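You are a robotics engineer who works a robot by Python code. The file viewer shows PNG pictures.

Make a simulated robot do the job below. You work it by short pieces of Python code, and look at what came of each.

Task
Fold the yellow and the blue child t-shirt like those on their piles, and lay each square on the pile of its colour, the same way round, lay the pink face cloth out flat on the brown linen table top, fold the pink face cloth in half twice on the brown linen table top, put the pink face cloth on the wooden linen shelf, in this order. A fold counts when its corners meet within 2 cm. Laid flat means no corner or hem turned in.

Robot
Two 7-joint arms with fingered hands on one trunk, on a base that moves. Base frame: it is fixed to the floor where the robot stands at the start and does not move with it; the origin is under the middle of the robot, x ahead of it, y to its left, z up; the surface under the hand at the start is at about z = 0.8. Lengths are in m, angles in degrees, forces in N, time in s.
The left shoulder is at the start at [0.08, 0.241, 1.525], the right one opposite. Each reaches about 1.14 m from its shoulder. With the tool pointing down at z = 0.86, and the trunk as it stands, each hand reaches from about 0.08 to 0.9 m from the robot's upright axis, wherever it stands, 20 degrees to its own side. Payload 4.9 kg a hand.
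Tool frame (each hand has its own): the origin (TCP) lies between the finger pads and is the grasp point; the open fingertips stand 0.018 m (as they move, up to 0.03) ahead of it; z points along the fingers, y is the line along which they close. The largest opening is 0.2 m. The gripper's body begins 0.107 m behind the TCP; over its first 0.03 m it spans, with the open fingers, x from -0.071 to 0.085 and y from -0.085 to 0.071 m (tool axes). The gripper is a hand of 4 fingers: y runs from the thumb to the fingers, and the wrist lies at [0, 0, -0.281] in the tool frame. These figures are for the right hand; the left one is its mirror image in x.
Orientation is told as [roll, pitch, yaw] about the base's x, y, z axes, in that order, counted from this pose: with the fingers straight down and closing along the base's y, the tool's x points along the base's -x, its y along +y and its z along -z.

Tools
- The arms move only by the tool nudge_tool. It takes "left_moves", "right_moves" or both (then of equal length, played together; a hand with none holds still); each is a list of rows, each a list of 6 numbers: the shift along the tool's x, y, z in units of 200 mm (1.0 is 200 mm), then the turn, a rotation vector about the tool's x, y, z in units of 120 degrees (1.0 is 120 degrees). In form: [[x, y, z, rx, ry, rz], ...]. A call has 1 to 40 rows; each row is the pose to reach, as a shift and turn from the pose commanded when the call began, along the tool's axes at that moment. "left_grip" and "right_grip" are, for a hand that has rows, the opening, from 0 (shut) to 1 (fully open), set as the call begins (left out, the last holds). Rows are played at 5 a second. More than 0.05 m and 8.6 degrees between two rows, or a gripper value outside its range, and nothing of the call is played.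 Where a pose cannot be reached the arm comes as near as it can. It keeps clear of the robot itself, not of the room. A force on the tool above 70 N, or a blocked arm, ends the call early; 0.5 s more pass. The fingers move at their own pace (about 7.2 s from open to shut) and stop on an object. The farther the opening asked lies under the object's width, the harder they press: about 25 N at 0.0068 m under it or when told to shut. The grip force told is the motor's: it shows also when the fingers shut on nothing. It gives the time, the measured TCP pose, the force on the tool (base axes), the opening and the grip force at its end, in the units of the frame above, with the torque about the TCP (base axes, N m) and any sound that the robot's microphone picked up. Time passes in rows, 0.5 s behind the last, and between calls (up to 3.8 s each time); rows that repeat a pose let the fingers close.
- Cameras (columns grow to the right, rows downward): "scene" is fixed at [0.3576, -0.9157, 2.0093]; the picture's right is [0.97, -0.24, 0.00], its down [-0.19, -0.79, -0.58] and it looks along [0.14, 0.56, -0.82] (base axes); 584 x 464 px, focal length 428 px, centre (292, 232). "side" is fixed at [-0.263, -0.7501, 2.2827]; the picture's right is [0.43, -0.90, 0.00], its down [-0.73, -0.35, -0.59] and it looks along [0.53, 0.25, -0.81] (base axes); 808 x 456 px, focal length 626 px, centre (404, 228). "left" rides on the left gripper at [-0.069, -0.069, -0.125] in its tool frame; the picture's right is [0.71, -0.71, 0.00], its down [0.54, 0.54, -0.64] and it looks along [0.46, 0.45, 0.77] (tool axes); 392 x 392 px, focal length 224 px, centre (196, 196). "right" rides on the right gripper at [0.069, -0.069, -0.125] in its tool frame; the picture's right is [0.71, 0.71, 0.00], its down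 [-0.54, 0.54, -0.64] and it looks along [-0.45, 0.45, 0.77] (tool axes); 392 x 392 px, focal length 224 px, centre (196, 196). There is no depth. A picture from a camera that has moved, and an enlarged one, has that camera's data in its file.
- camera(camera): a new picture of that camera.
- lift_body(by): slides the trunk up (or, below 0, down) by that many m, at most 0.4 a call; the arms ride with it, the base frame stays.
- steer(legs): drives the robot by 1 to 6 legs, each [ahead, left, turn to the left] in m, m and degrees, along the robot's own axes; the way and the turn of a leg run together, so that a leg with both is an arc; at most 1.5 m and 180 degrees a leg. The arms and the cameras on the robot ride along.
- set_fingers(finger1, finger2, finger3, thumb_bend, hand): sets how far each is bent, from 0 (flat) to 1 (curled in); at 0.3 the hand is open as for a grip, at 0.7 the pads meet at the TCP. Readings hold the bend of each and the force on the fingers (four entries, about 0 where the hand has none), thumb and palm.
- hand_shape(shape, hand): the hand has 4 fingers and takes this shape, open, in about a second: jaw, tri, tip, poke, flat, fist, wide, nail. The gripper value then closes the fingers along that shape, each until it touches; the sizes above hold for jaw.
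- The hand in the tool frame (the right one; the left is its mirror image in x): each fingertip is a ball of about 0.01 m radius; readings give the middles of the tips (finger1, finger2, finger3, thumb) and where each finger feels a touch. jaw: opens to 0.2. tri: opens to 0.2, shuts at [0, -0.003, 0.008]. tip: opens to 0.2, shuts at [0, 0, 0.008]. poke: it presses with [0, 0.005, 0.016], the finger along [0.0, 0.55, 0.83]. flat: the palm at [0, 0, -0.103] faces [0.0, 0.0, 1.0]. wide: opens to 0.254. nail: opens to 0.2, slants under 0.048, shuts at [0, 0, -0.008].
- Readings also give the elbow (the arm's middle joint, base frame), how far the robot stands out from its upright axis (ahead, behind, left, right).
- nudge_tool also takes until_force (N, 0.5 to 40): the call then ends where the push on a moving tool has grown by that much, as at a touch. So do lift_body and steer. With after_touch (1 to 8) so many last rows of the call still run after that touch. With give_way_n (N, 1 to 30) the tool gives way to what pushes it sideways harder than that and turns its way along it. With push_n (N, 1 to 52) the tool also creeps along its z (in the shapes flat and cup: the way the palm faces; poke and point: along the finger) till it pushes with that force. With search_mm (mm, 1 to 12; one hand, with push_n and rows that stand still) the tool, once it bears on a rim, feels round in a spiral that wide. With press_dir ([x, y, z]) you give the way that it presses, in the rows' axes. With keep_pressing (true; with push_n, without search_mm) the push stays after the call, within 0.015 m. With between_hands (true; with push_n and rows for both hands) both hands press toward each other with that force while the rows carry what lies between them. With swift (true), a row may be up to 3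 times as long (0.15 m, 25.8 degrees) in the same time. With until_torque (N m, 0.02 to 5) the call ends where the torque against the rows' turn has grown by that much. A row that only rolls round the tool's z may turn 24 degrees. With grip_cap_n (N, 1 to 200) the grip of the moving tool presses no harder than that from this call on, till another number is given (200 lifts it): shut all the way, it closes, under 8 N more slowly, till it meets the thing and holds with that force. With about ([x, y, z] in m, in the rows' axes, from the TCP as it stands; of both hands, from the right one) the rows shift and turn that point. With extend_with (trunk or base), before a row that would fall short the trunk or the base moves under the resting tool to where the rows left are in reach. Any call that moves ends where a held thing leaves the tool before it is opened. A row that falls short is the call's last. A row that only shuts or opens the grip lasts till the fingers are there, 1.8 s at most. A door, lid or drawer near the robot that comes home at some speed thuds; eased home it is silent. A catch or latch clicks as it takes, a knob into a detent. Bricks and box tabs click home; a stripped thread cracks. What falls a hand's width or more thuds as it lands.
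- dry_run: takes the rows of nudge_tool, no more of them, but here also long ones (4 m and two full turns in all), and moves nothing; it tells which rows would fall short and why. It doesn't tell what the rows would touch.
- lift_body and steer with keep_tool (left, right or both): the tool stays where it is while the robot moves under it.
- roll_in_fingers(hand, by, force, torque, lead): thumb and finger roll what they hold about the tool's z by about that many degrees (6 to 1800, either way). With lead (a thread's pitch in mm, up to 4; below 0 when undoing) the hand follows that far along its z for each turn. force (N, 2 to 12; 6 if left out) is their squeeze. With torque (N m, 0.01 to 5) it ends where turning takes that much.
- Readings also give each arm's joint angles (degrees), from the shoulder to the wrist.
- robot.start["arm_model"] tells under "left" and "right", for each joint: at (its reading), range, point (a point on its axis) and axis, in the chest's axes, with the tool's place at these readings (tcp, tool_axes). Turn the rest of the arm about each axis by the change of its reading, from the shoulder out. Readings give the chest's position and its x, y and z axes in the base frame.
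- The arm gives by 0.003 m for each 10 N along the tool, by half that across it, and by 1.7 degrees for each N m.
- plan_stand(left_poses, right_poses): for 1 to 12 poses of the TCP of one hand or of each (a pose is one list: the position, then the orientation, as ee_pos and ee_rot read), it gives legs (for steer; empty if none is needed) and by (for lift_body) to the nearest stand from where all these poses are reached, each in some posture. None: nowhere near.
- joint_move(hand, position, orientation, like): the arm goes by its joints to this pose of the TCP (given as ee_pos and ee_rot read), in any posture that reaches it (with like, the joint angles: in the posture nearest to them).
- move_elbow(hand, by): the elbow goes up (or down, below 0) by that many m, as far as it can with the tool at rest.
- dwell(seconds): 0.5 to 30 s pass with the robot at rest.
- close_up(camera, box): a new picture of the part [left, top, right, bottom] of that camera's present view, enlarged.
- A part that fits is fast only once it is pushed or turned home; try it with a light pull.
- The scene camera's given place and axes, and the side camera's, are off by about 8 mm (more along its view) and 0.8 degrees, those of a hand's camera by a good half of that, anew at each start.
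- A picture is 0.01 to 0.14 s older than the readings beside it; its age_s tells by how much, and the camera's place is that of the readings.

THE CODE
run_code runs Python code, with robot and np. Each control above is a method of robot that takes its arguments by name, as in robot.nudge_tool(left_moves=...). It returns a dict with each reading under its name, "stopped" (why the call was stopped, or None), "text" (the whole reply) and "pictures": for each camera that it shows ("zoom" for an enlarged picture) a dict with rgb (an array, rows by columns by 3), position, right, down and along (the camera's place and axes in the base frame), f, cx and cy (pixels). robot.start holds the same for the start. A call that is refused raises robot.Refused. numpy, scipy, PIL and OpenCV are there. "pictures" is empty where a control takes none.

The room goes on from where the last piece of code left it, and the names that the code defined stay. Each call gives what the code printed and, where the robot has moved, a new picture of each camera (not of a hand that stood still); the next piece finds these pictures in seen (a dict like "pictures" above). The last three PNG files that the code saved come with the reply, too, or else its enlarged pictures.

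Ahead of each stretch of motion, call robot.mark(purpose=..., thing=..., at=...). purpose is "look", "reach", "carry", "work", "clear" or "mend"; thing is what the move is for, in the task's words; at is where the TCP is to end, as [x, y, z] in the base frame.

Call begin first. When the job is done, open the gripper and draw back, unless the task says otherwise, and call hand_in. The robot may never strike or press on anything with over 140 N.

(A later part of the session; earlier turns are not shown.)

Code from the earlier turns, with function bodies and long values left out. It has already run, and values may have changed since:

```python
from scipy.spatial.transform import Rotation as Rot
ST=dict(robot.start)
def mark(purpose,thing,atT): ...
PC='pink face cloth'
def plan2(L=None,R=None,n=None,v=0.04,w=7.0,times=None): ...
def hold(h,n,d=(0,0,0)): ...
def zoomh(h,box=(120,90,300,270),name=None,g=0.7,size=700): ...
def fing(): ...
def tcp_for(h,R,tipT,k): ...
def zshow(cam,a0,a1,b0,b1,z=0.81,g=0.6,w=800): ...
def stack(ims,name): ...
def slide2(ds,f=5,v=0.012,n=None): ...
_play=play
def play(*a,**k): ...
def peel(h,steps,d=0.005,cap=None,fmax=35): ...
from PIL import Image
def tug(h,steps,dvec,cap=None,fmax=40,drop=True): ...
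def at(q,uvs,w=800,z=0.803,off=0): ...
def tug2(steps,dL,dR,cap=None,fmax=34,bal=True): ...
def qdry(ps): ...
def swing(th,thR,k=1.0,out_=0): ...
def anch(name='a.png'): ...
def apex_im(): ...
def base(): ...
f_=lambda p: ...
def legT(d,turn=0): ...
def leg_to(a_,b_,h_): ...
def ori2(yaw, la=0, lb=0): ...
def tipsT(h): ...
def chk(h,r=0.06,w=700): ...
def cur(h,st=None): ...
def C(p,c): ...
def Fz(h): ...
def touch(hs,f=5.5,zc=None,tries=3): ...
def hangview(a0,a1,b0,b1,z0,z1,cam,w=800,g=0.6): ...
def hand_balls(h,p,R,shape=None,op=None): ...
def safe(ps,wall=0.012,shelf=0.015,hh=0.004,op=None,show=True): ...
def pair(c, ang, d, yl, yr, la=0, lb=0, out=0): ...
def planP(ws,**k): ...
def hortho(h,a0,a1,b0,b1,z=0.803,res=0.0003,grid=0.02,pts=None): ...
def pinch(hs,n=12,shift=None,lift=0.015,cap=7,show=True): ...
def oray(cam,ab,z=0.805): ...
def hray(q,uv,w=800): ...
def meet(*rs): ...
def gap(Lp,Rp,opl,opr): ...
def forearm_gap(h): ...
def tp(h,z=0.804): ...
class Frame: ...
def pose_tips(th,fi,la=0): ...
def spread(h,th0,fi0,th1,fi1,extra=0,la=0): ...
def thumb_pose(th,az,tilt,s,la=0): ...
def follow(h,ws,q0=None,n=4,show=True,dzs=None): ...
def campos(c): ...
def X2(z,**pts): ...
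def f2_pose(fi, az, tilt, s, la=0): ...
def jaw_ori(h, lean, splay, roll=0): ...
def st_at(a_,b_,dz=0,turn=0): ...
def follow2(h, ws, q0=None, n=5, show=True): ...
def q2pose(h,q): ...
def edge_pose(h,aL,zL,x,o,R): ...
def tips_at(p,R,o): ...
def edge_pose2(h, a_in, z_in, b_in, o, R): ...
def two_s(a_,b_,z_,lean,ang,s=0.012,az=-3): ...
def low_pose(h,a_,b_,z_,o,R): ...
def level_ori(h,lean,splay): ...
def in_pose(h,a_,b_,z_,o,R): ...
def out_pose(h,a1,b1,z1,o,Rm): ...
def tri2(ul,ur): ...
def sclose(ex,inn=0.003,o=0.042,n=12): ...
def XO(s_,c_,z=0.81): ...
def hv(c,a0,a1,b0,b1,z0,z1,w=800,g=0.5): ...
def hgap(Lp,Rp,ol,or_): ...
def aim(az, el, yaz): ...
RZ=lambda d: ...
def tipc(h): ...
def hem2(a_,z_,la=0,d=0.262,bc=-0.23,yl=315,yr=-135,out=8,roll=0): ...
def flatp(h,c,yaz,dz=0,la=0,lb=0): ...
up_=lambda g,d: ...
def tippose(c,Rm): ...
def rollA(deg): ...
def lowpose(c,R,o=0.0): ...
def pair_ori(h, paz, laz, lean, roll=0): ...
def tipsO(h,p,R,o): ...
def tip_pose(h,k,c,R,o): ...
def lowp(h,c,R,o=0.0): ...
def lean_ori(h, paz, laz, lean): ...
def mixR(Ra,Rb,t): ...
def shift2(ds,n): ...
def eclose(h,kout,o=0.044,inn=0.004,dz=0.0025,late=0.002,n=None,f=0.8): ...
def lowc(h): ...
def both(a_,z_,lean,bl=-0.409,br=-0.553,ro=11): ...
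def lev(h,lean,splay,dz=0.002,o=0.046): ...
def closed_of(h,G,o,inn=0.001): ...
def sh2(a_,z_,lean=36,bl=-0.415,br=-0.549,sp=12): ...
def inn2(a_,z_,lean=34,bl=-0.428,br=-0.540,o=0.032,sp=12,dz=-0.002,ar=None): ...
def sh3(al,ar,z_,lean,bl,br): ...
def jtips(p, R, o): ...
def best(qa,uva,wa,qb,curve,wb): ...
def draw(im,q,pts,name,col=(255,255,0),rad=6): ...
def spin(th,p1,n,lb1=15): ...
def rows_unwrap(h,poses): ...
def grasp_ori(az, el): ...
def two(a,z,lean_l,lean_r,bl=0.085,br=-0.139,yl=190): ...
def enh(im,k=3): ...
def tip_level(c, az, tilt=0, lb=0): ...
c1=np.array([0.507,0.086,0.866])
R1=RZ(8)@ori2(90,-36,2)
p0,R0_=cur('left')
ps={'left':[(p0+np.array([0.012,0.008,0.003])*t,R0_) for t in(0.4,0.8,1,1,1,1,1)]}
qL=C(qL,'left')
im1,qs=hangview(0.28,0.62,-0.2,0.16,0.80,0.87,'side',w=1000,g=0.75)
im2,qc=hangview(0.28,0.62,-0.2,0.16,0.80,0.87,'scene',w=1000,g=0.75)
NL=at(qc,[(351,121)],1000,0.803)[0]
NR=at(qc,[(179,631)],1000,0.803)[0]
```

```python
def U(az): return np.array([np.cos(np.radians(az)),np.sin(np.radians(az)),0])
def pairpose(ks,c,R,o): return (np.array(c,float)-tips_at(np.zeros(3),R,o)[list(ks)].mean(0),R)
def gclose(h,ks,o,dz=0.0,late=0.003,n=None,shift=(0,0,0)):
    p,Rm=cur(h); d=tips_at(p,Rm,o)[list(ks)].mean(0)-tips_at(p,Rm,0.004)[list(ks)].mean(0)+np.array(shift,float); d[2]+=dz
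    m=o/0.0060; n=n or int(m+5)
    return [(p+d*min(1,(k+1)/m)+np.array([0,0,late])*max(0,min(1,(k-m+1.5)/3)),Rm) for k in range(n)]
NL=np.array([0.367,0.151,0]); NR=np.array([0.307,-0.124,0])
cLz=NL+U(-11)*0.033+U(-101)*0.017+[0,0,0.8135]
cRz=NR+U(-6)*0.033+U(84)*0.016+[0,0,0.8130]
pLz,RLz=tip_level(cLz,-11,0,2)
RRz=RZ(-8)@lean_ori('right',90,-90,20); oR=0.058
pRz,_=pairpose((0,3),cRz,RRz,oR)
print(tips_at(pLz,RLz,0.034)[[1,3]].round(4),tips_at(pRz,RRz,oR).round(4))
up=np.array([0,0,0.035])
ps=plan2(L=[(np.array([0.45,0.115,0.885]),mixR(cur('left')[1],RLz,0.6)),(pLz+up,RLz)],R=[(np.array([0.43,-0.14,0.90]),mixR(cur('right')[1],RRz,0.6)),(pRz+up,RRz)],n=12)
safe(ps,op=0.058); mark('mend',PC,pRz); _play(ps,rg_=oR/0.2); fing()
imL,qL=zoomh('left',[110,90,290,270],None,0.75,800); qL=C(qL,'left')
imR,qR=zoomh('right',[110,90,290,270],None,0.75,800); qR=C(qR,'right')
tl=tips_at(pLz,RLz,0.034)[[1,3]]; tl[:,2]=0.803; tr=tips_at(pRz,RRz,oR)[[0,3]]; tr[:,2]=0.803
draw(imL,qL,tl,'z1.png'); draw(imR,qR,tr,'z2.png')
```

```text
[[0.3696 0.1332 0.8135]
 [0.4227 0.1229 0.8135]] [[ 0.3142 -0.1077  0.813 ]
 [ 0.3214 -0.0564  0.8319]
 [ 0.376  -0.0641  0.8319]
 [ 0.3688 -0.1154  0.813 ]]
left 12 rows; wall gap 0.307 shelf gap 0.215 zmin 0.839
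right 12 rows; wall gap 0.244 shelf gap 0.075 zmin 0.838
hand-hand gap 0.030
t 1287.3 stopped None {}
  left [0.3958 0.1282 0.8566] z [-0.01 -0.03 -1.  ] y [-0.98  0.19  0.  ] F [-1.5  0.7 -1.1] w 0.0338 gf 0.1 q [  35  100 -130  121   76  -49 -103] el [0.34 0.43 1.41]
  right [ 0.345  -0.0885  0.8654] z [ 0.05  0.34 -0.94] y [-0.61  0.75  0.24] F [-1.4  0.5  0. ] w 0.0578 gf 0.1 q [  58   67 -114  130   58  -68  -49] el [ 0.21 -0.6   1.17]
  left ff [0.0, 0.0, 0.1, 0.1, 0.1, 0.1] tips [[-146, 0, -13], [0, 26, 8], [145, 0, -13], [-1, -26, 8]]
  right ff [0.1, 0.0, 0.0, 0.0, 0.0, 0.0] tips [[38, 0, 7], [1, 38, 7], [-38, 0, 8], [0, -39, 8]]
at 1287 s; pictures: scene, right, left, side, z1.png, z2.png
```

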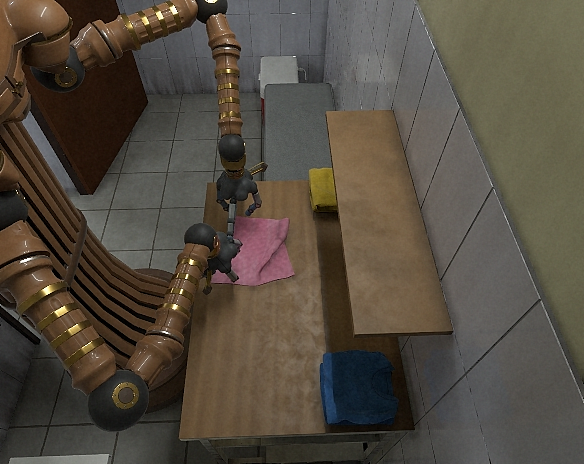

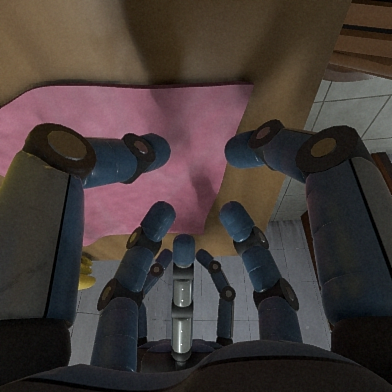

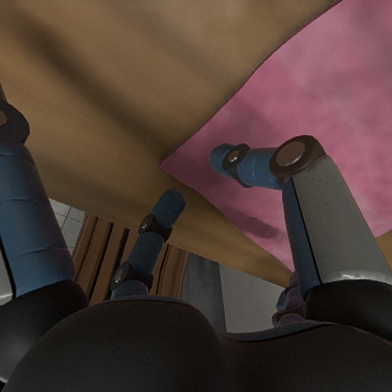

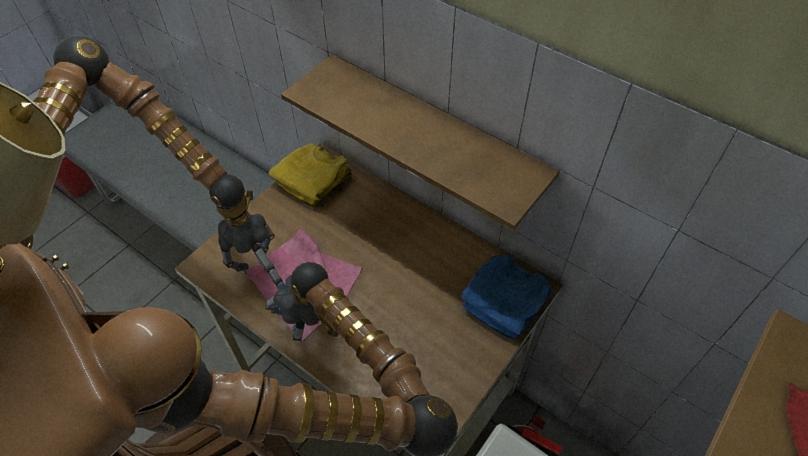

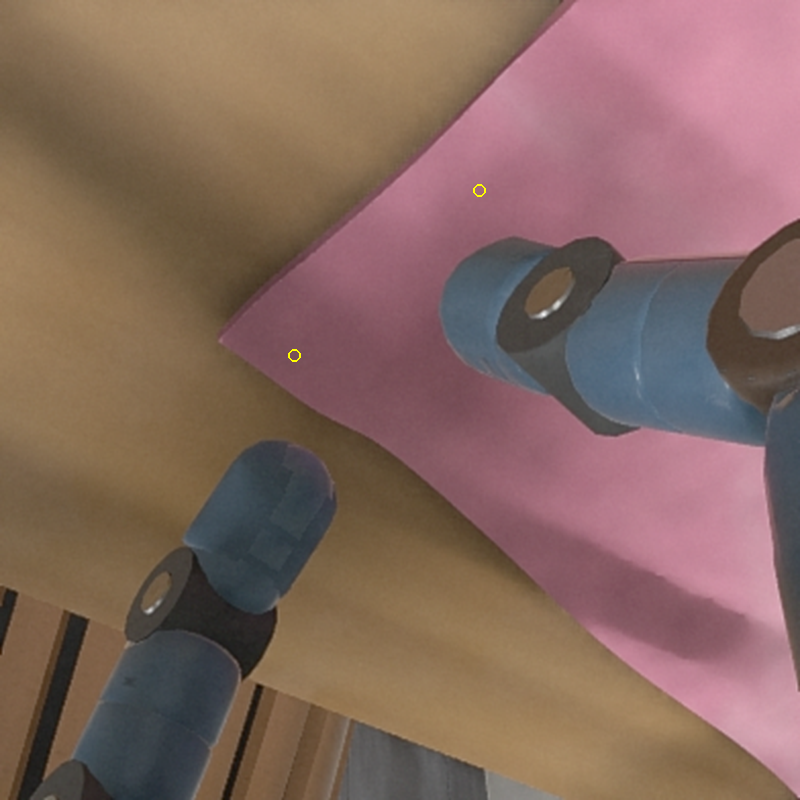

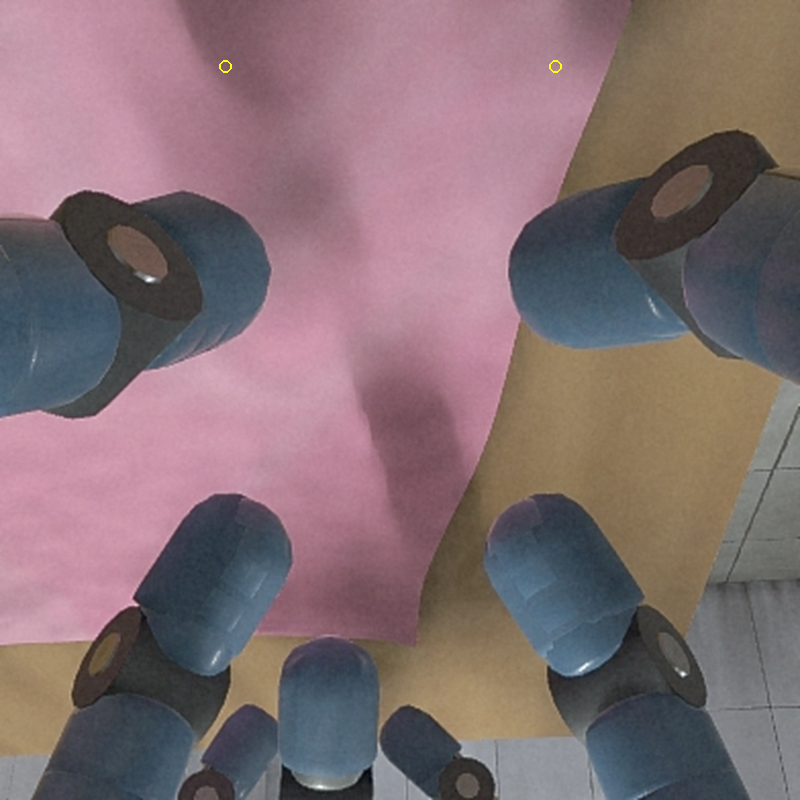

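```python
pl,_=cur('left'); pr,_=cur('right')
ts=(0.35,0.65,0.87,1,1)
_play({'left':[(pl+(pLz-pl)*t,RLz) for t in ts],'right':[(pr+(pRz-pr)*t,RRz) for t in ts]},check=False,show=False)
ok=touch(['left','right'],5.0); print(ok,Fz('left'),Fz('right')); fing()
print(tipsT('right').round(4),tipsT('left').round(4))
```

```text
t 1289.8 stopped None {}
  left [0.3962 0.1283 0.8211] z [-0.   -0.03 -1.  ] y [-0.98  0.19 -0.  ] F [-0.6  1.1  5.5] w 0.0336 gf 0.0 q [  36   93 -130  119   72  -52 -103] el [0.34 0.44 1.36]
  right [ 0.3448 -0.0882  0.83  ] z [ 0.05  0.33 -0.94] y [-0.61  0.76  0.23] F [-1.5  0.9  6.4] w 0.0578 gf 0.0 q [  57   65 -117  127   55  -66  -50] el [ 0.2  -0.59  1.15]
True 5.5 6.4
  left ff [0.1, 0.0, 0.0, 0.1, 0.0, 0.1] tips [[-146, 0, -13], [-1, 26, 8], [145, 0, -13], [0, -26, 8]]
  right ff [0.0, 0.0, 0.0, 0.0, 0.1, 0.0] tips [[38, 0, 7], [1, 38, 7], [-38, 0, 8], [0, -38, 9]]
[[ 0.3151 -0.1071  0.8139]
 [ 0.3212 -0.0576  0.8317]
 [ 0.3756 -0.0638  0.8313]
 [ 0.3683 -0.1141  0.8125]] [[ 0.4239  0.2715  0.8293]
 [ 0.3705  0.1339  0.8126]
 [ 0.3684 -0.0139  0.8391]
 [ 0.4214  0.123   0.8128]]
at 1290 s; pictures: scene, right, left, side
```

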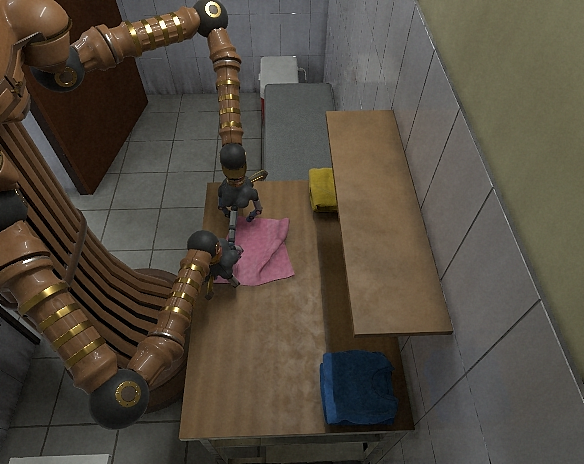

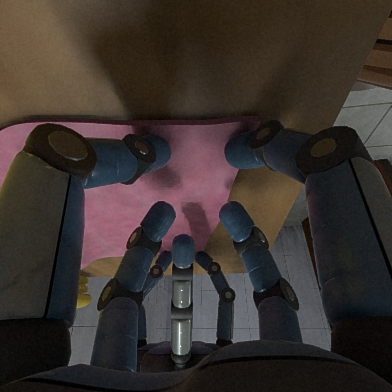

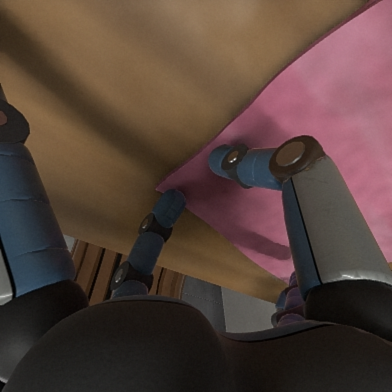

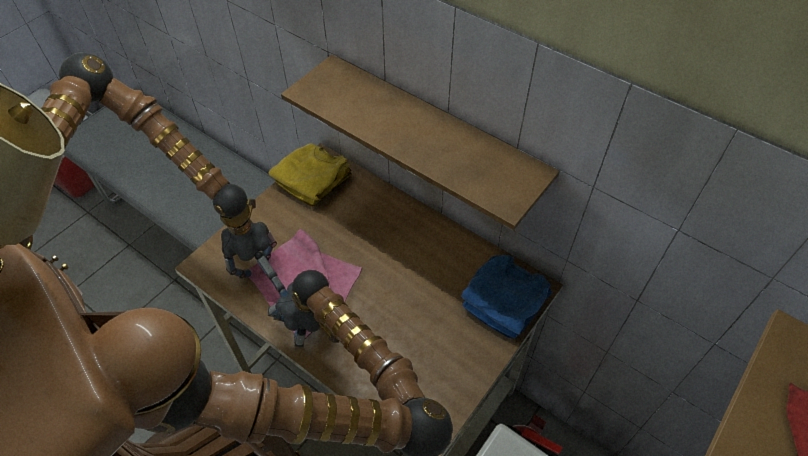

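```python
rr=gclose('right',(0,3),oR,dz=0.0,late=0.002)
ps={'left':hold('left',len(rr)),'right':rr}
_play(ps,lg=0,rg_=0,check=False,grip_cap_n=8); fing()
_play({'left':hold('left',4,(0.005,0,0.03)),'right':hold('right',4,(0.005,0,0.03))},check=False); fing()
imL,qL=zoomh('left',[130,110,270,250],'z1.png',0.75,700); qL=C(qL,'left')
imR,qR=zoomh('right',[130,110,270,250],'z2.png',0.75,700); qR=C(qR,'right')
```

```text
t 1293.1 stopped None {}
  left [0.3964 0.1276 0.8218] z [-0.   -0.03 -1.  ] y [-0.98  0.19 -0.  ] F [-0.1 -0.1  6.7] w 0.0008 gf 8.5 q [  36   94 -130  119   72  -52 -104] el [0.34 0.44 1.36]
  right [ 0.3418 -0.1056  0.8254] z [ 0.05  0.34 -0.94] y [-0.61  0.76  0.24] F [-0.5  1.9  5.1] w 0.0031 gf 8.0 q [  60   66 -119  127   55  -64  -52] el [ 0.19 -0.6   1.16]
  left ff [0.0, 0.1, 0.1, 0.0, 0.0, 0.0] tips [[-118, 1, 6], [0, 14, 9], [115, 0, 6], [0, -9, 9]]
  right ff [0.0, 0.0, 0.0, 0.0, 0.1, 0.1] tips [[9, 3, 10], [-3, 11, 13], [-5, -4, 10], [0, -18, 8]]
t 1295.0 stopped None {}
  left [0.4008 0.1281 0.8489] z [-0.   -0.03 -1.  ] y [-0.98  0.19 -0.  ] F [-1.3 -1.1 -2. ] w 0.0004 gf 8.6 q [  37   96 -128  120   75  -52 -104] el [0.34 0.45 1.38]
  right [ 0.347  -0.1064  0.8526] z [ 0.05  0.34 -0.94] y [-0.61  0.76  0.24] F [-1.4 -0.1  0.4] w 0.0029 gf 8.2 q [  60   67 -116  129   58  -66  -52] el [ 0.2  -0.61  1.17]
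  left ff [0.0, 0.0, 0.1, 0.1, 0.0, 0.0] tips [[-115, 0, 6], [0, 11, 8], [115, 0, 6], [0, -9, 9]]
  right ff [0.0, 0.1, 0.1, 0.0, 0.0, 0.0] tips [[9, 2, 10], [-3, 10, 12], [-4, -4, 10], [0, -18, 8]]
at 1295 s; pictures: scene, right, left, side, z1.png, z2.png
```

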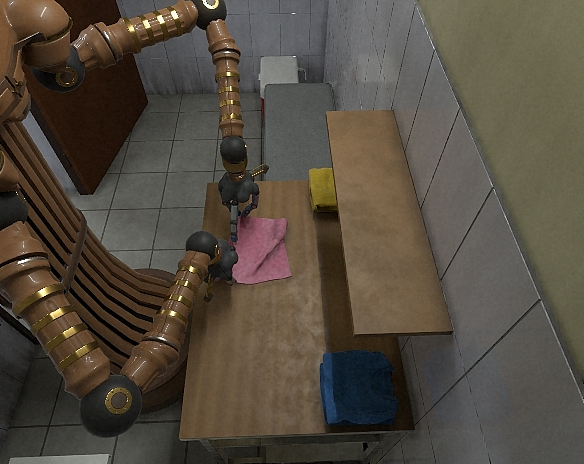

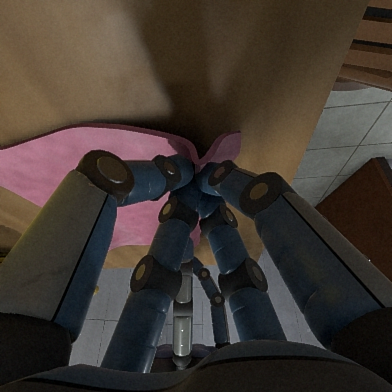

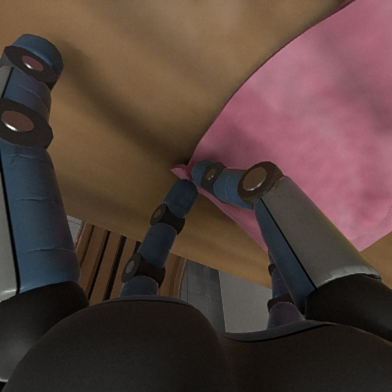

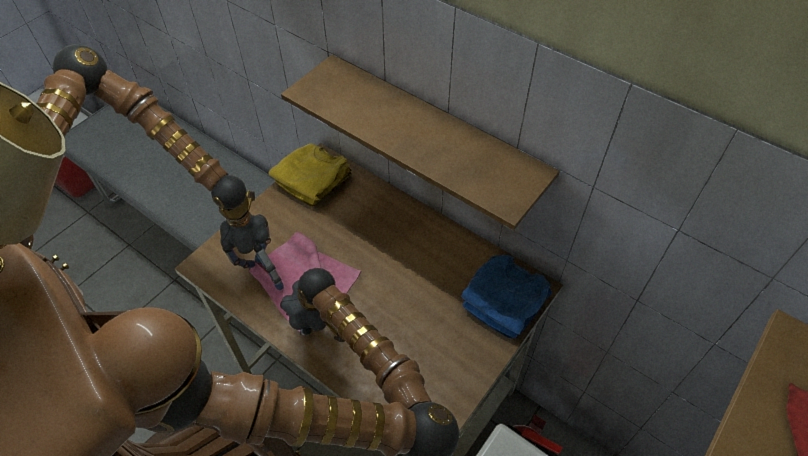

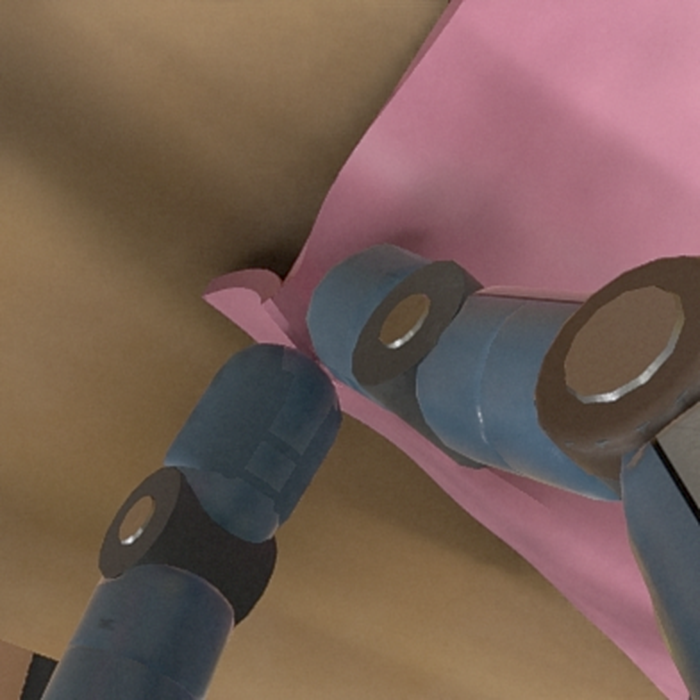

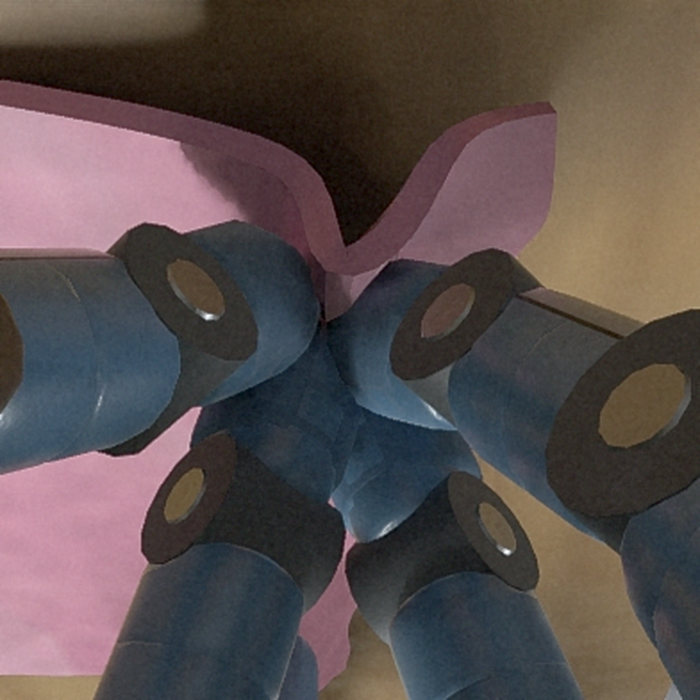

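```python
def LB(phi): return Rot.from_rotvec(np.array([0,-1,0])*np.radians(phi)).as_matrix()
def offs(h,ks): return np.array(ST[h+'_fingertips'])[list(ks)].mean(0)
oL_=offs('left',(1,3)); oR_=offs('right',(0,3)); print(oL_,oR_)
def both(cl,cr,lean,azl=0,azr=0,sl=2,sr=20):
    Rl=LB(lean)@RZ(azl)@ori2(90,0,sl); Rr_=LB(lean)@RZ(azr)@lean_ori('right',90,-90,sr)
    return (np.array(cl)-Rl@oL_,Rl),(np.array(cr)-Rr_@oR_,Rr_)
cl0=cur('left')[0]+cur('left')[1]@oL_; cr0=cur('right')[0]+cur('right')[1]@oR_; print(cl0,cr0,np.linalg.norm(cl0-cr0))
cl1=np.array([0.53,0.052,1.105]); cr1=np.array([0.53,-0.186,1.105])
n=22; rows=[]
for i in range(1,n+1):
    t=i/n; s=0.5*t+0.5*t*t*(3-2*t); e=np.array([s**1.3,s**1.3,s])
    cl=cl0+(cl1-cl0)*e; cr=cr0+(cr1-cr0)*e
    m=(cl+cr)/2; d=(cl-cr); d*=(0.2455+(0.238-0.2455)*min(1,4*s))/np.linalg.norm(d)
    rows.append(both(m+d/2,m-d/2,18*s,-11*(1-s),-8*(1-s),2+4*s,20-4*s))
ps={'left':[r_[0] for r_ in rows],'right':[r_[1] for r_ in rows]}
safe(ps,op=0.002); mark('mend',PC,ps['right'][-1][0]); _play(ps); fing()
```

```text
[0.     0.0012 0.0084] [ 0.00435 -0.00785  0.009  ]
[0.39958539 0.12801681 0.84050254] [ 0.34875804 -0.1117116   0.84120421] 0.24505840355422617
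left 22 rows; wall gap 0.281 shelf gap 0.085 zmin 0.838
right 22 rows; wall gap 0.299 shelf gap 0.105 zmin 0.838
hand-hand gap 0.042
t 1300.9 stopped None {}
  left [0.5293 0.0537 1.1133] z [ 0.3  -0.11 -0.95] y [-0.95 -0.   -0.3 ] F [-1.2  0.7 -1.6] w 0.0004 gf 8.0 q [  40  108 -100  121   83  -64  -96] el [0.32 0.45 1.5 ]
  right [ 0.5249 -0.1807  1.1145] z [ 0.3   0.28 -0.91] y [-0.73  0.68 -0.03] F [-2.6 -1.2 -0.8] w 0.0028 gf 8.4 q [ 58  88 -87 124  80 -72 -70] el [ 0.23 -0.63  1.35]
  left ff [0.1, 0.0, 0.1, 0.1, 0.0, 0.0] tips [[-115, 0, 6], [0, 11, 8], [115, 0, 6], [0, -9, 9]]
  right ff [0.0, 0.0, 0.0, 0.0, 0.0, 0.0] tips [[9, 2, 10], [-3, 10, 12], [-4, -4, 10], [0, -18, 8]]
at 1301 s; pictures: scene, right, left, side
```

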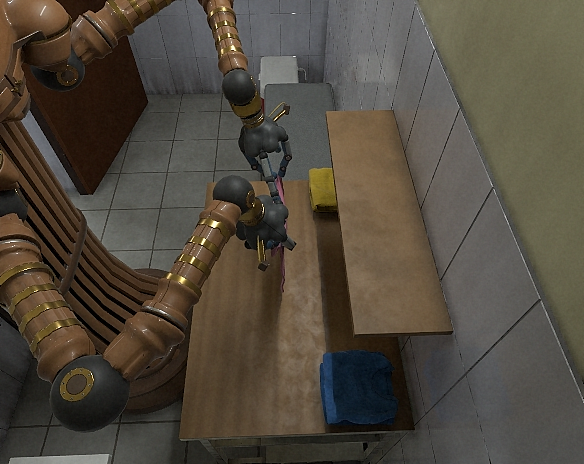

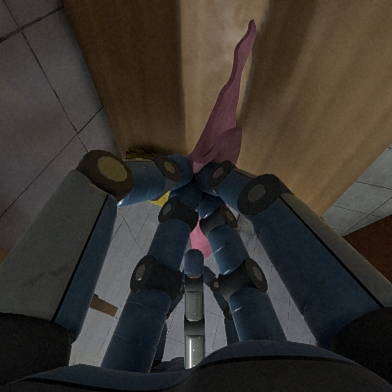

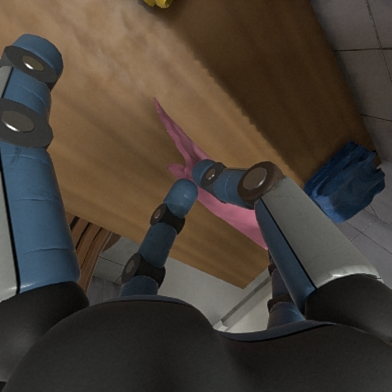

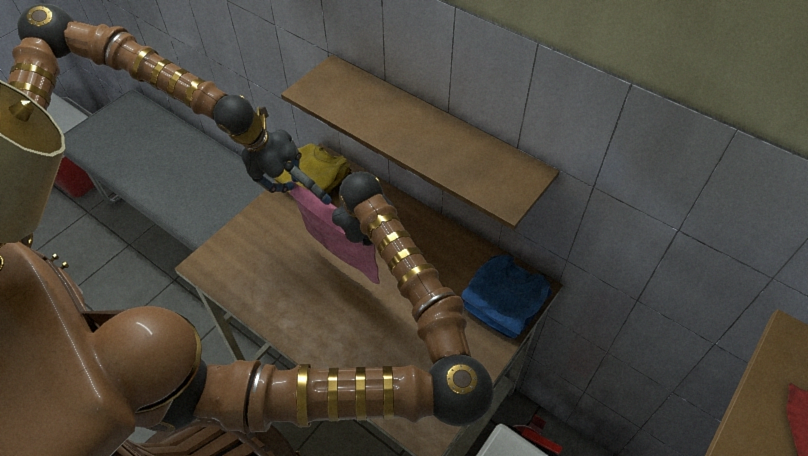

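```python
im1,qs=hangview(0.46,0.62,-0.24,0.11,0.82,1.0,'side',w=1100,g=0.75); Image.fromarray(im1).save('z3.png')
im2,qc=hangview(0.46,0.62,-0.24,-0.10,0.82,0.9,'scene',w=600,g=0.75)
imL,qL=zoomh('left',[130,70,210,150],None,0.75,600); qL=C(qL,'left')
imR,qR=zoomh('right',[210,0,290,80],None,0.75,600); qR=C(qR,'right')
Image.fromarray(np.hstack([imL,imR])).save('z1.png'); Image.fromarray(im2).save('z2.png')
```

```text
at 1305 s; pictures: z3.png, z1.png, z2.png
```

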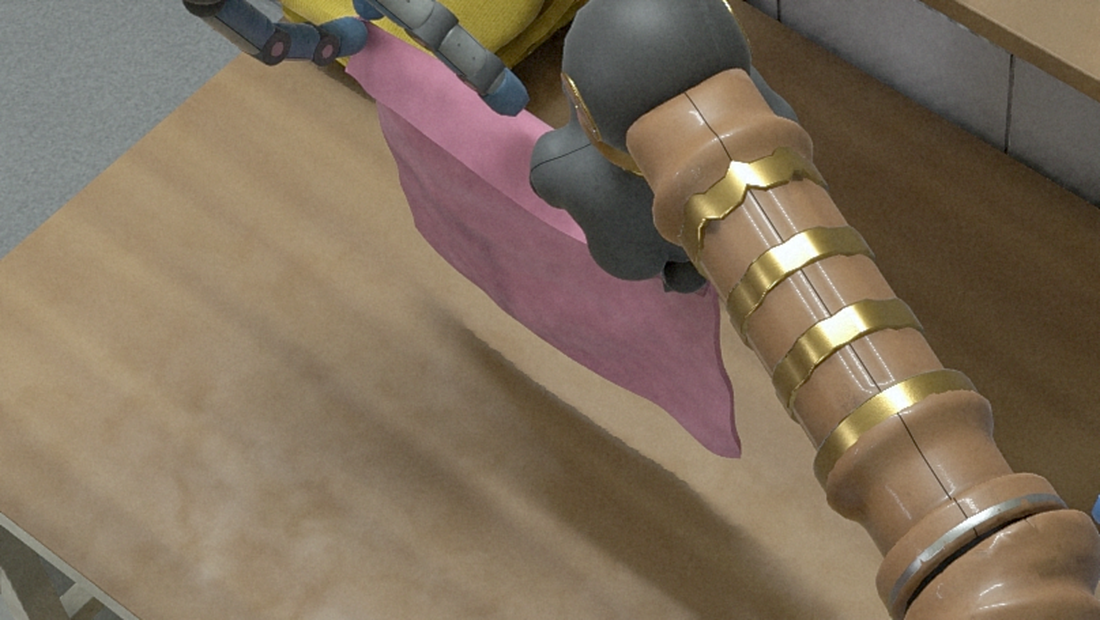

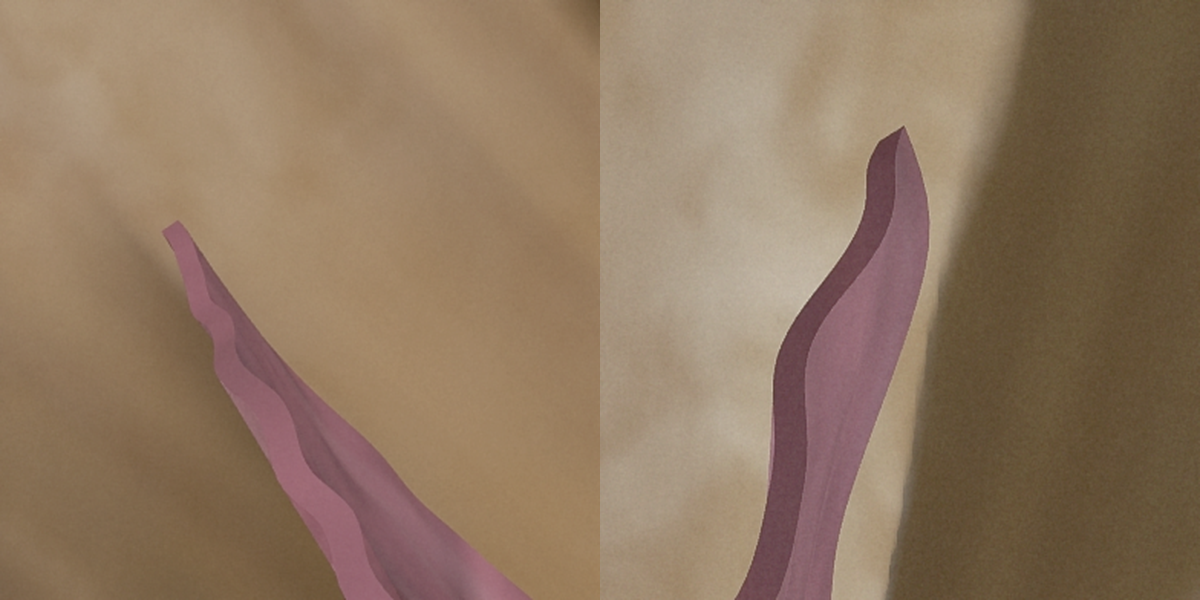

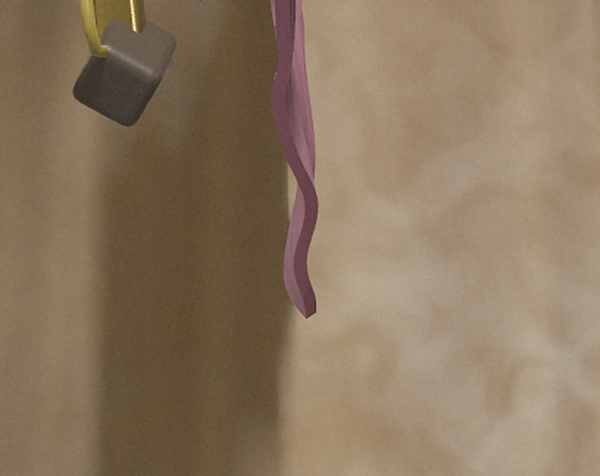

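```python
print('BR',meet(hray(qs,(739,457),1100),hray(qc,(308,318),600)),meet(hray(qs,(739,457),1100),hray(qR,(304,127),600)))
print('BL',meet(hray(qs,(416,229),1100),hray(qL,(168,228),600)))
for a_,z_,ln in((0.62,1.07,30),(0.635,1.07,35),(0.65,1.07,40),(0.62,1.08,35),(0.64,1.08,40)):
    l_,r_=both((a_,0.052,z_),(a_,-0.186,z_),ln,0,0,6,16)
    try: safe({'left':[l_],'right':[r_]},op=0.002,shelf=-1)
    except AssertionError: print('x')
```

```text
BR (array([ 0.5416, -0.2029,  0.8656]), [0.0005, 0.0005]) (array([ 0.5354, -0.2095,  0.8803]), [0.001, 0.001])
BL (array([0.5503, 0.0723, 0.865 ]), [0.0004, 0.0004])
left 1 rows; wall gap 0.207 shelf gap 0.025 zmin 1.055
right 1 rows; wall gap 0.221 shelf gap 0.044 zmin 1.052
hand-hand gap 0.045
left 1 rows; wall gap 0.199 shelf gap 0.019 zmin 1.051
right 1 rows; wall gap 0.211 shelf gap 0.037 zmin 1.049
hand-hand gap 0.045
left 1 rows; wall gap 0.191 shelf gap 0.013 zmin 1.047
right 1 rows; wall gap 0.199 shelf gap 0.031 zmin 1.046
hand-hand gap 0.045
left 1 rows; wall gap 0.214 shelf gap 0.023 zmin 1.061
right 1 rows; wall gap 0.226 shelf gap 0.046 zmin 1.059
hand-hand gap 0.045
left 1 rows; wall gap 0.201 shelf gap 0.011 zmin 1.057
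right 1 rows; wall gap 0.209 shelf gap 0.035 zmin 1.056
hand-hand gap 0.045
at 1305 s; pictures: none, as the robot has not moved
```

```python
def along(pts,n,ease=0.5,end=True,start=True):
    pts=np.array(pts,float); sl=np.r_[0,np.cumsum(np.linalg.norm(np.diff(pts[:,:2],axis=0),axis=1))]
    t=np.arange(1,n+1)/n; s=((1-ease)*t+ease*t*t*(3-2*t))*sl[-1]
    return np.array([[np.interp(x,sl,pts[:,k]) for k in range(pts.shape[1])] for x in s])
A_=along([[0.53,1.105,18],[0.58,1.085,26],[0.625,1.070,30]],13,1.0)
B_=along([[0.625,1.070,30],[0.612,1.046,30],[0.575,1.028,28],[0.54,1.005,25],[0.505,0.975,22]],17,0.6)
W_=np.vstack([A_,A_[-1:],B_])
rows=[both((a_,0.052,z_),(a_,-0.186,z_),ln,0,0,6,16) for a_,z_,ln in W_]
ps={'left':[r_[0] for r_ in rows],'right':[r_[1] for r_ in rows]}
safe(ps,op=0.002); mark('mend',PC,(0.35,-0.18,0.825)); _play(ps); fing()
im2,qc=hangview(0.46,0.68,-0.24,0.11,0.80,0.9,'scene',w=1000,g=0.75); Image.fromarray(im2).save('z2.png')
imL,qL=zoomh('left',[110,20,290,200],None,0.75,700); qL=C(qL,'left')
imR,qR=zoomh('right',[110,0,290,180],None,0.75,700); qR=C(qR,'right')
Image.fromarray(np.hstack([imL,imR])).save('z1.png')
```

```text
left 31 rows; wall gap 0.202 shelf gap 0.022 zmin 0.962
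right 31 rows; wall gap 0.216 shelf gap 0.040 zmin 0.960
hand-hand gap 0.045
t 1311.6 stopped None {}
  left [0.5039 0.0529 0.9831] z [ 0.38 -0.1  -0.92] y [-0.93  0.   -0.38] F [-1.1 -0.1 -0.7] w 0.0 gf 7.7 q [  37   98 -112  125   59  -63  -83] el [0.34 0.45 1.4 ]
  right [ 0.4981 -0.1808  0.9851] z [ 0.36  0.27 -0.89] y [-0.73  0.68 -0.09] F [-1.6 -0.3 -1.7] w 0.0028 gf 7.4 q [  62   78 -101  129   58  -66  -67] el [ 0.2  -0.64  1.26]
  left ff [0.0, 0.0, 0.0, 0.1, 0.0, 0.0] tips [[-115, 0, 6], [1, 11, 8], [115, 0, 6], [0, -8, 8]]
  right ff [0.0, 0.1, 0.1, 0.1, 0.0, 0.0] tips [[9, 2, 12], [-3, 10, 12], [-4, -4, 10], [0, -18, 8]]
at 1312 s; pictures: scene, right, left, side, z2.png, z1.png
```

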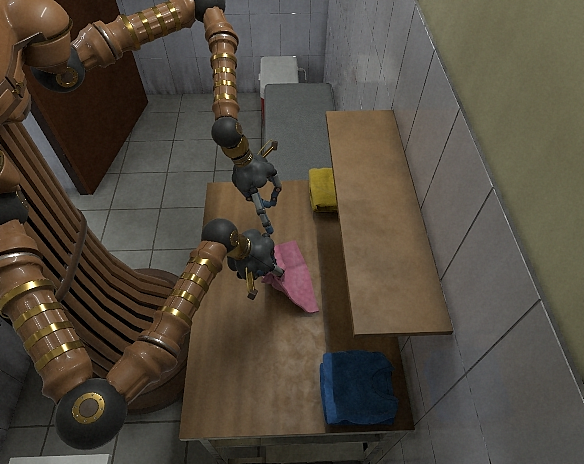

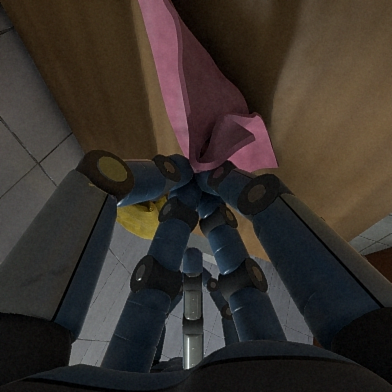

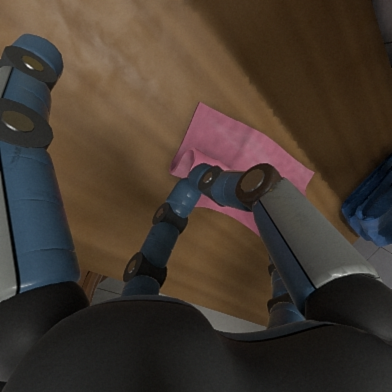

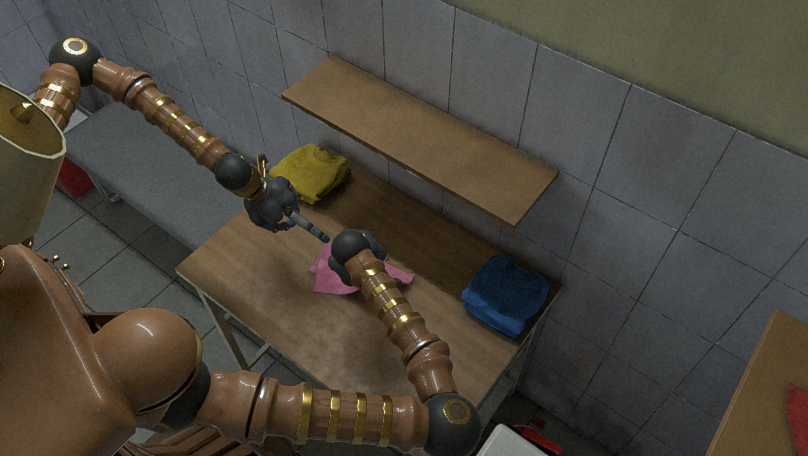

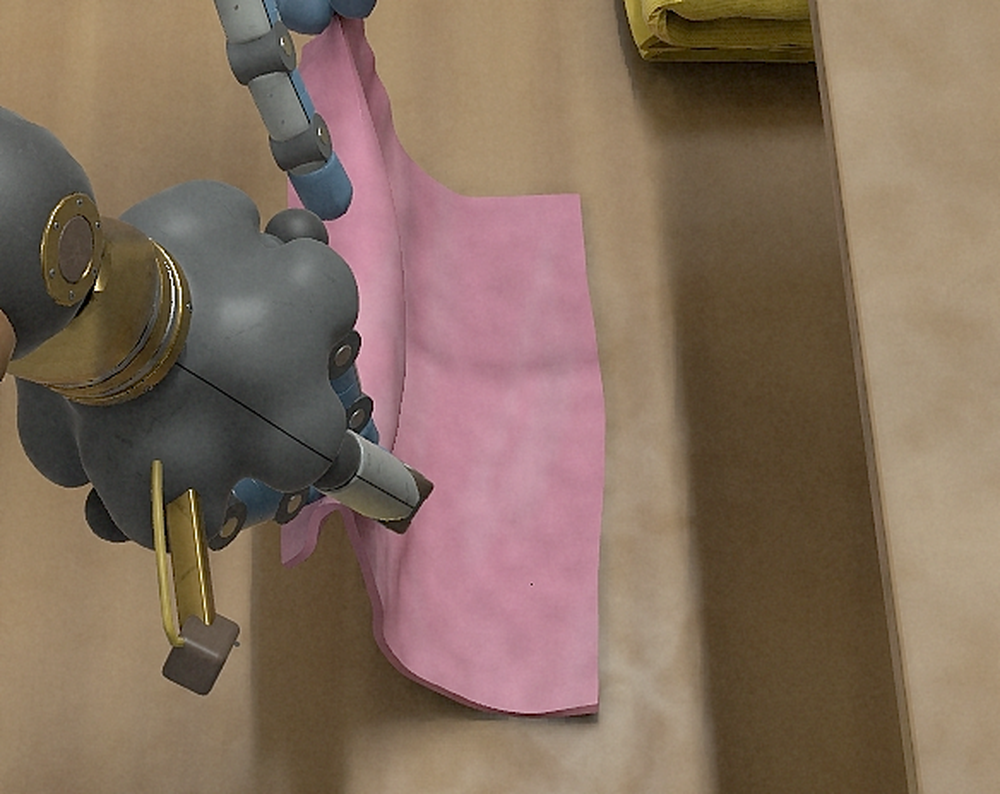

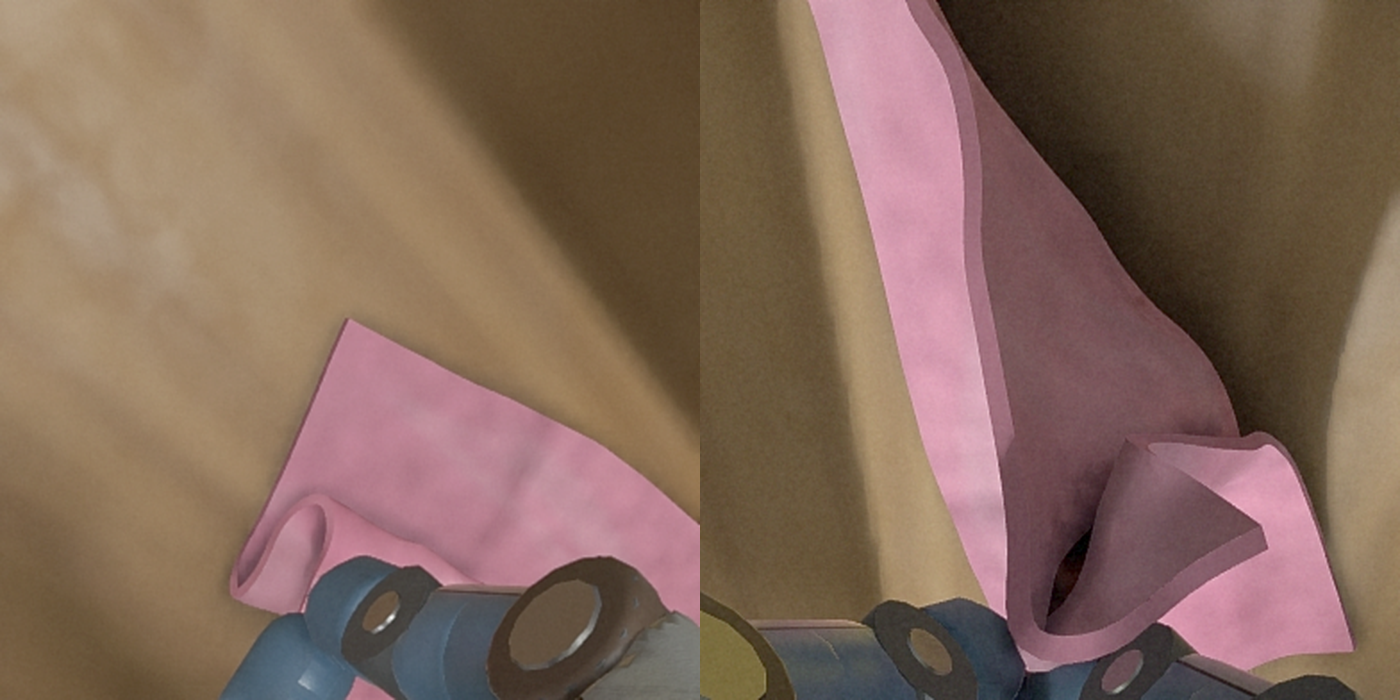

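```python
im2,qc=hangview(0.36,0.68,-0.24,0.11,0.80,0.9,'scene',w=1000,g=0.75); Image.fromarray(im2).save('z2.png')
im1,qs=hangview(0.36,0.68,-0.24,0.11,0.80,0.9,'side',w=1100,g=0.75); Image.fromarray(im1).save('z3.png')
imL,qL=zoomh('left',[140,80,330,270],None,0.75,750); qL=C(qL,'left')
imR,qR=zoomh('right',[120,0,310,190],None,0.75,750); qR=C(qR,'right')
Image.fromarray(np.hstack([imL,imR])).save('z1.png')
```

```text
at 1313 s; pictures: z2.png, z3.png, z1.png
```

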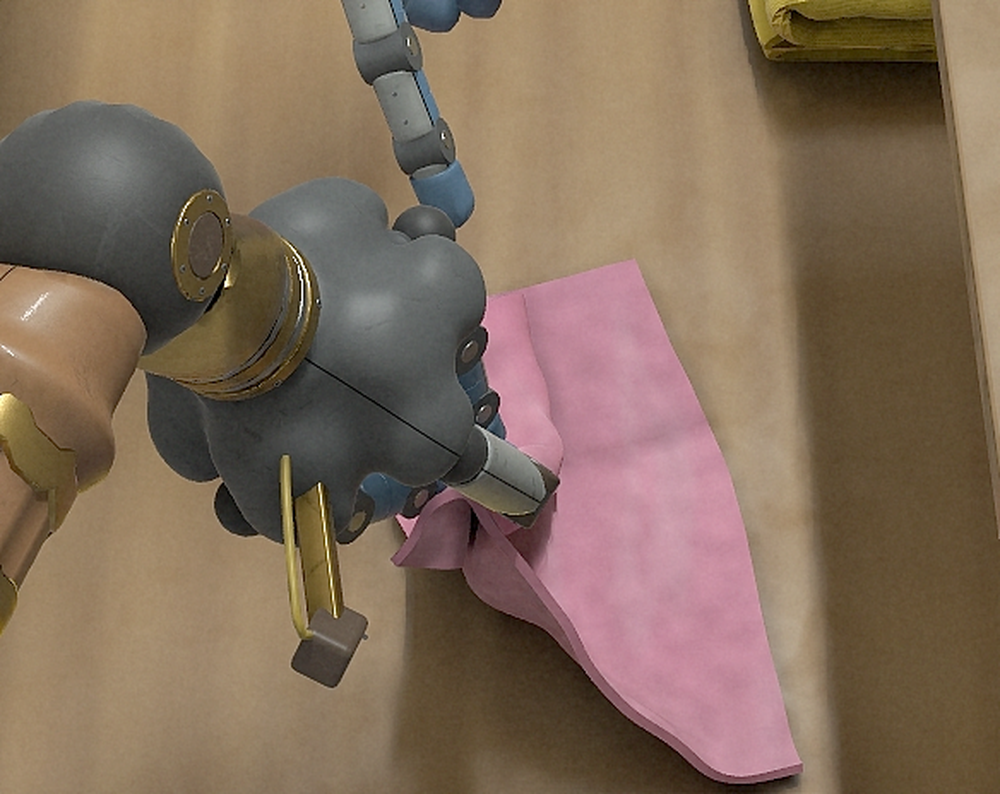

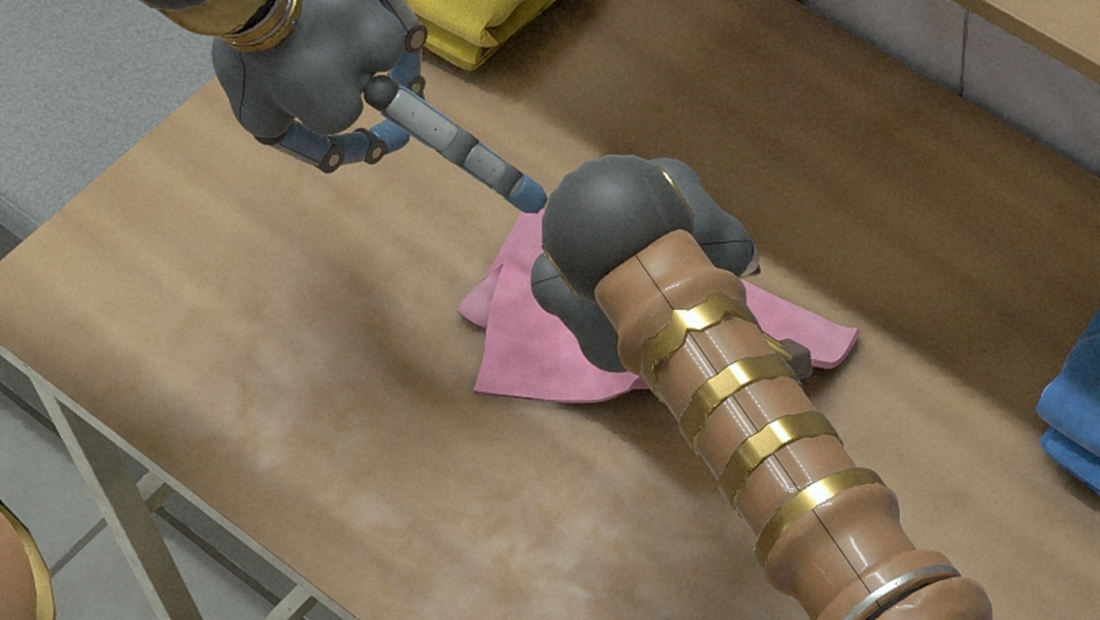

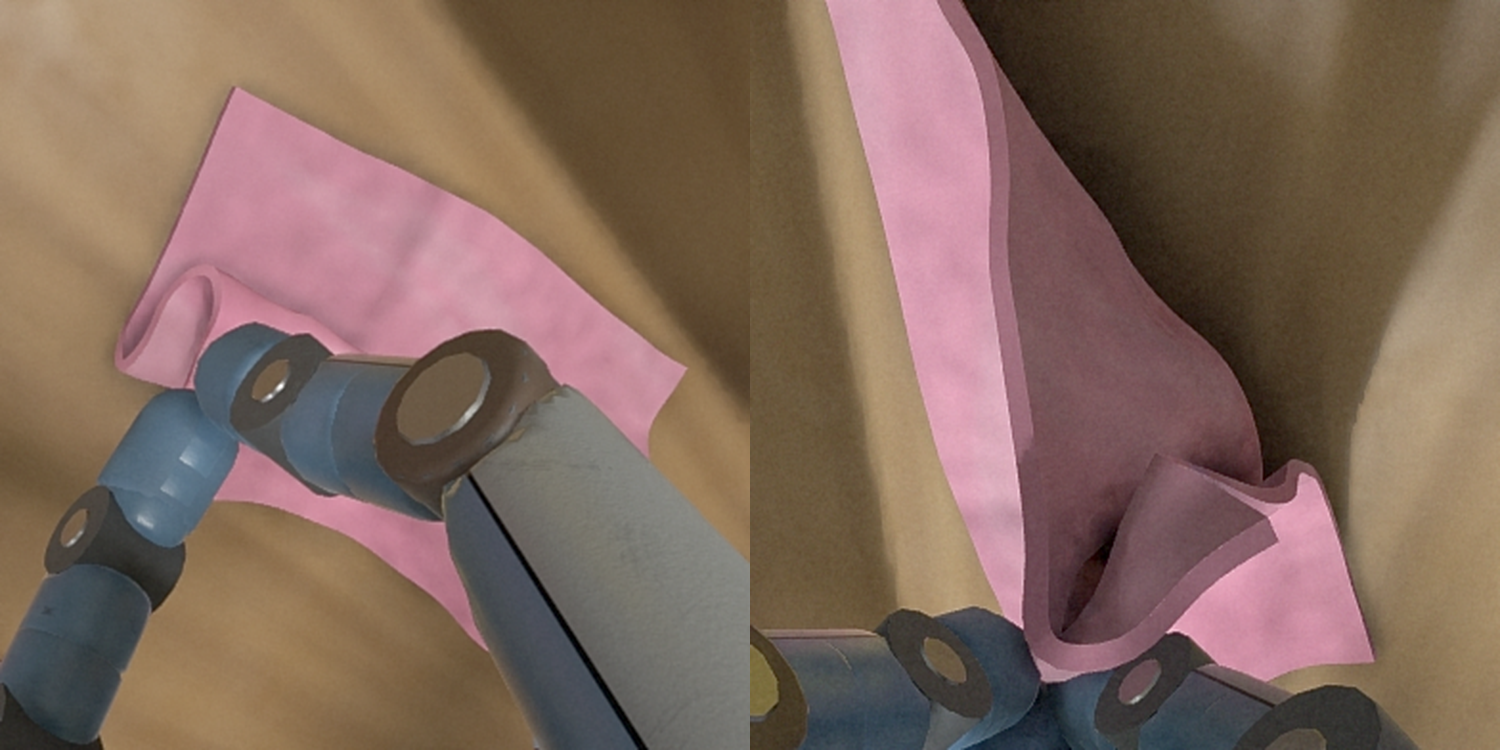

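```python
print('corner',at(qs,[(475,391)],1100,0.804),at(qR,[(623,661)],750,0.804))
print('left hem',at(qs,[(487,325),(500,265)],1100,0.810),'near hem',at(qs,[(530,398),(590,403)],1100,0.804))
print('far',at(qc,[(635,261),(720,450),(802,765)],1000,0.803),'zfold',at(qs,[(460,312)],1100,0.805))
```

```text
corner [[ 0.4391 -0.0471  0.804 ]] [[ 0.4357 -0.0452  0.804 ]]
left hem [[ 0.4838 -0.0192  0.81  ]
 [ 0.5289  0.0087  0.81  ]] near hem [[ 0.4588 -0.0827  0.804 ]
 [ 0.4818 -0.1199  0.804 ]]
far [[ 0.584   0.0323  0.803 ]
 [ 0.6189 -0.0753  0.803 ]
 [ 0.6453 -0.2346  0.803 ]] zfold [[0.4821 0.007  0.805 ]]
at 1313 s; pictures: none, as the robot has not moved
```

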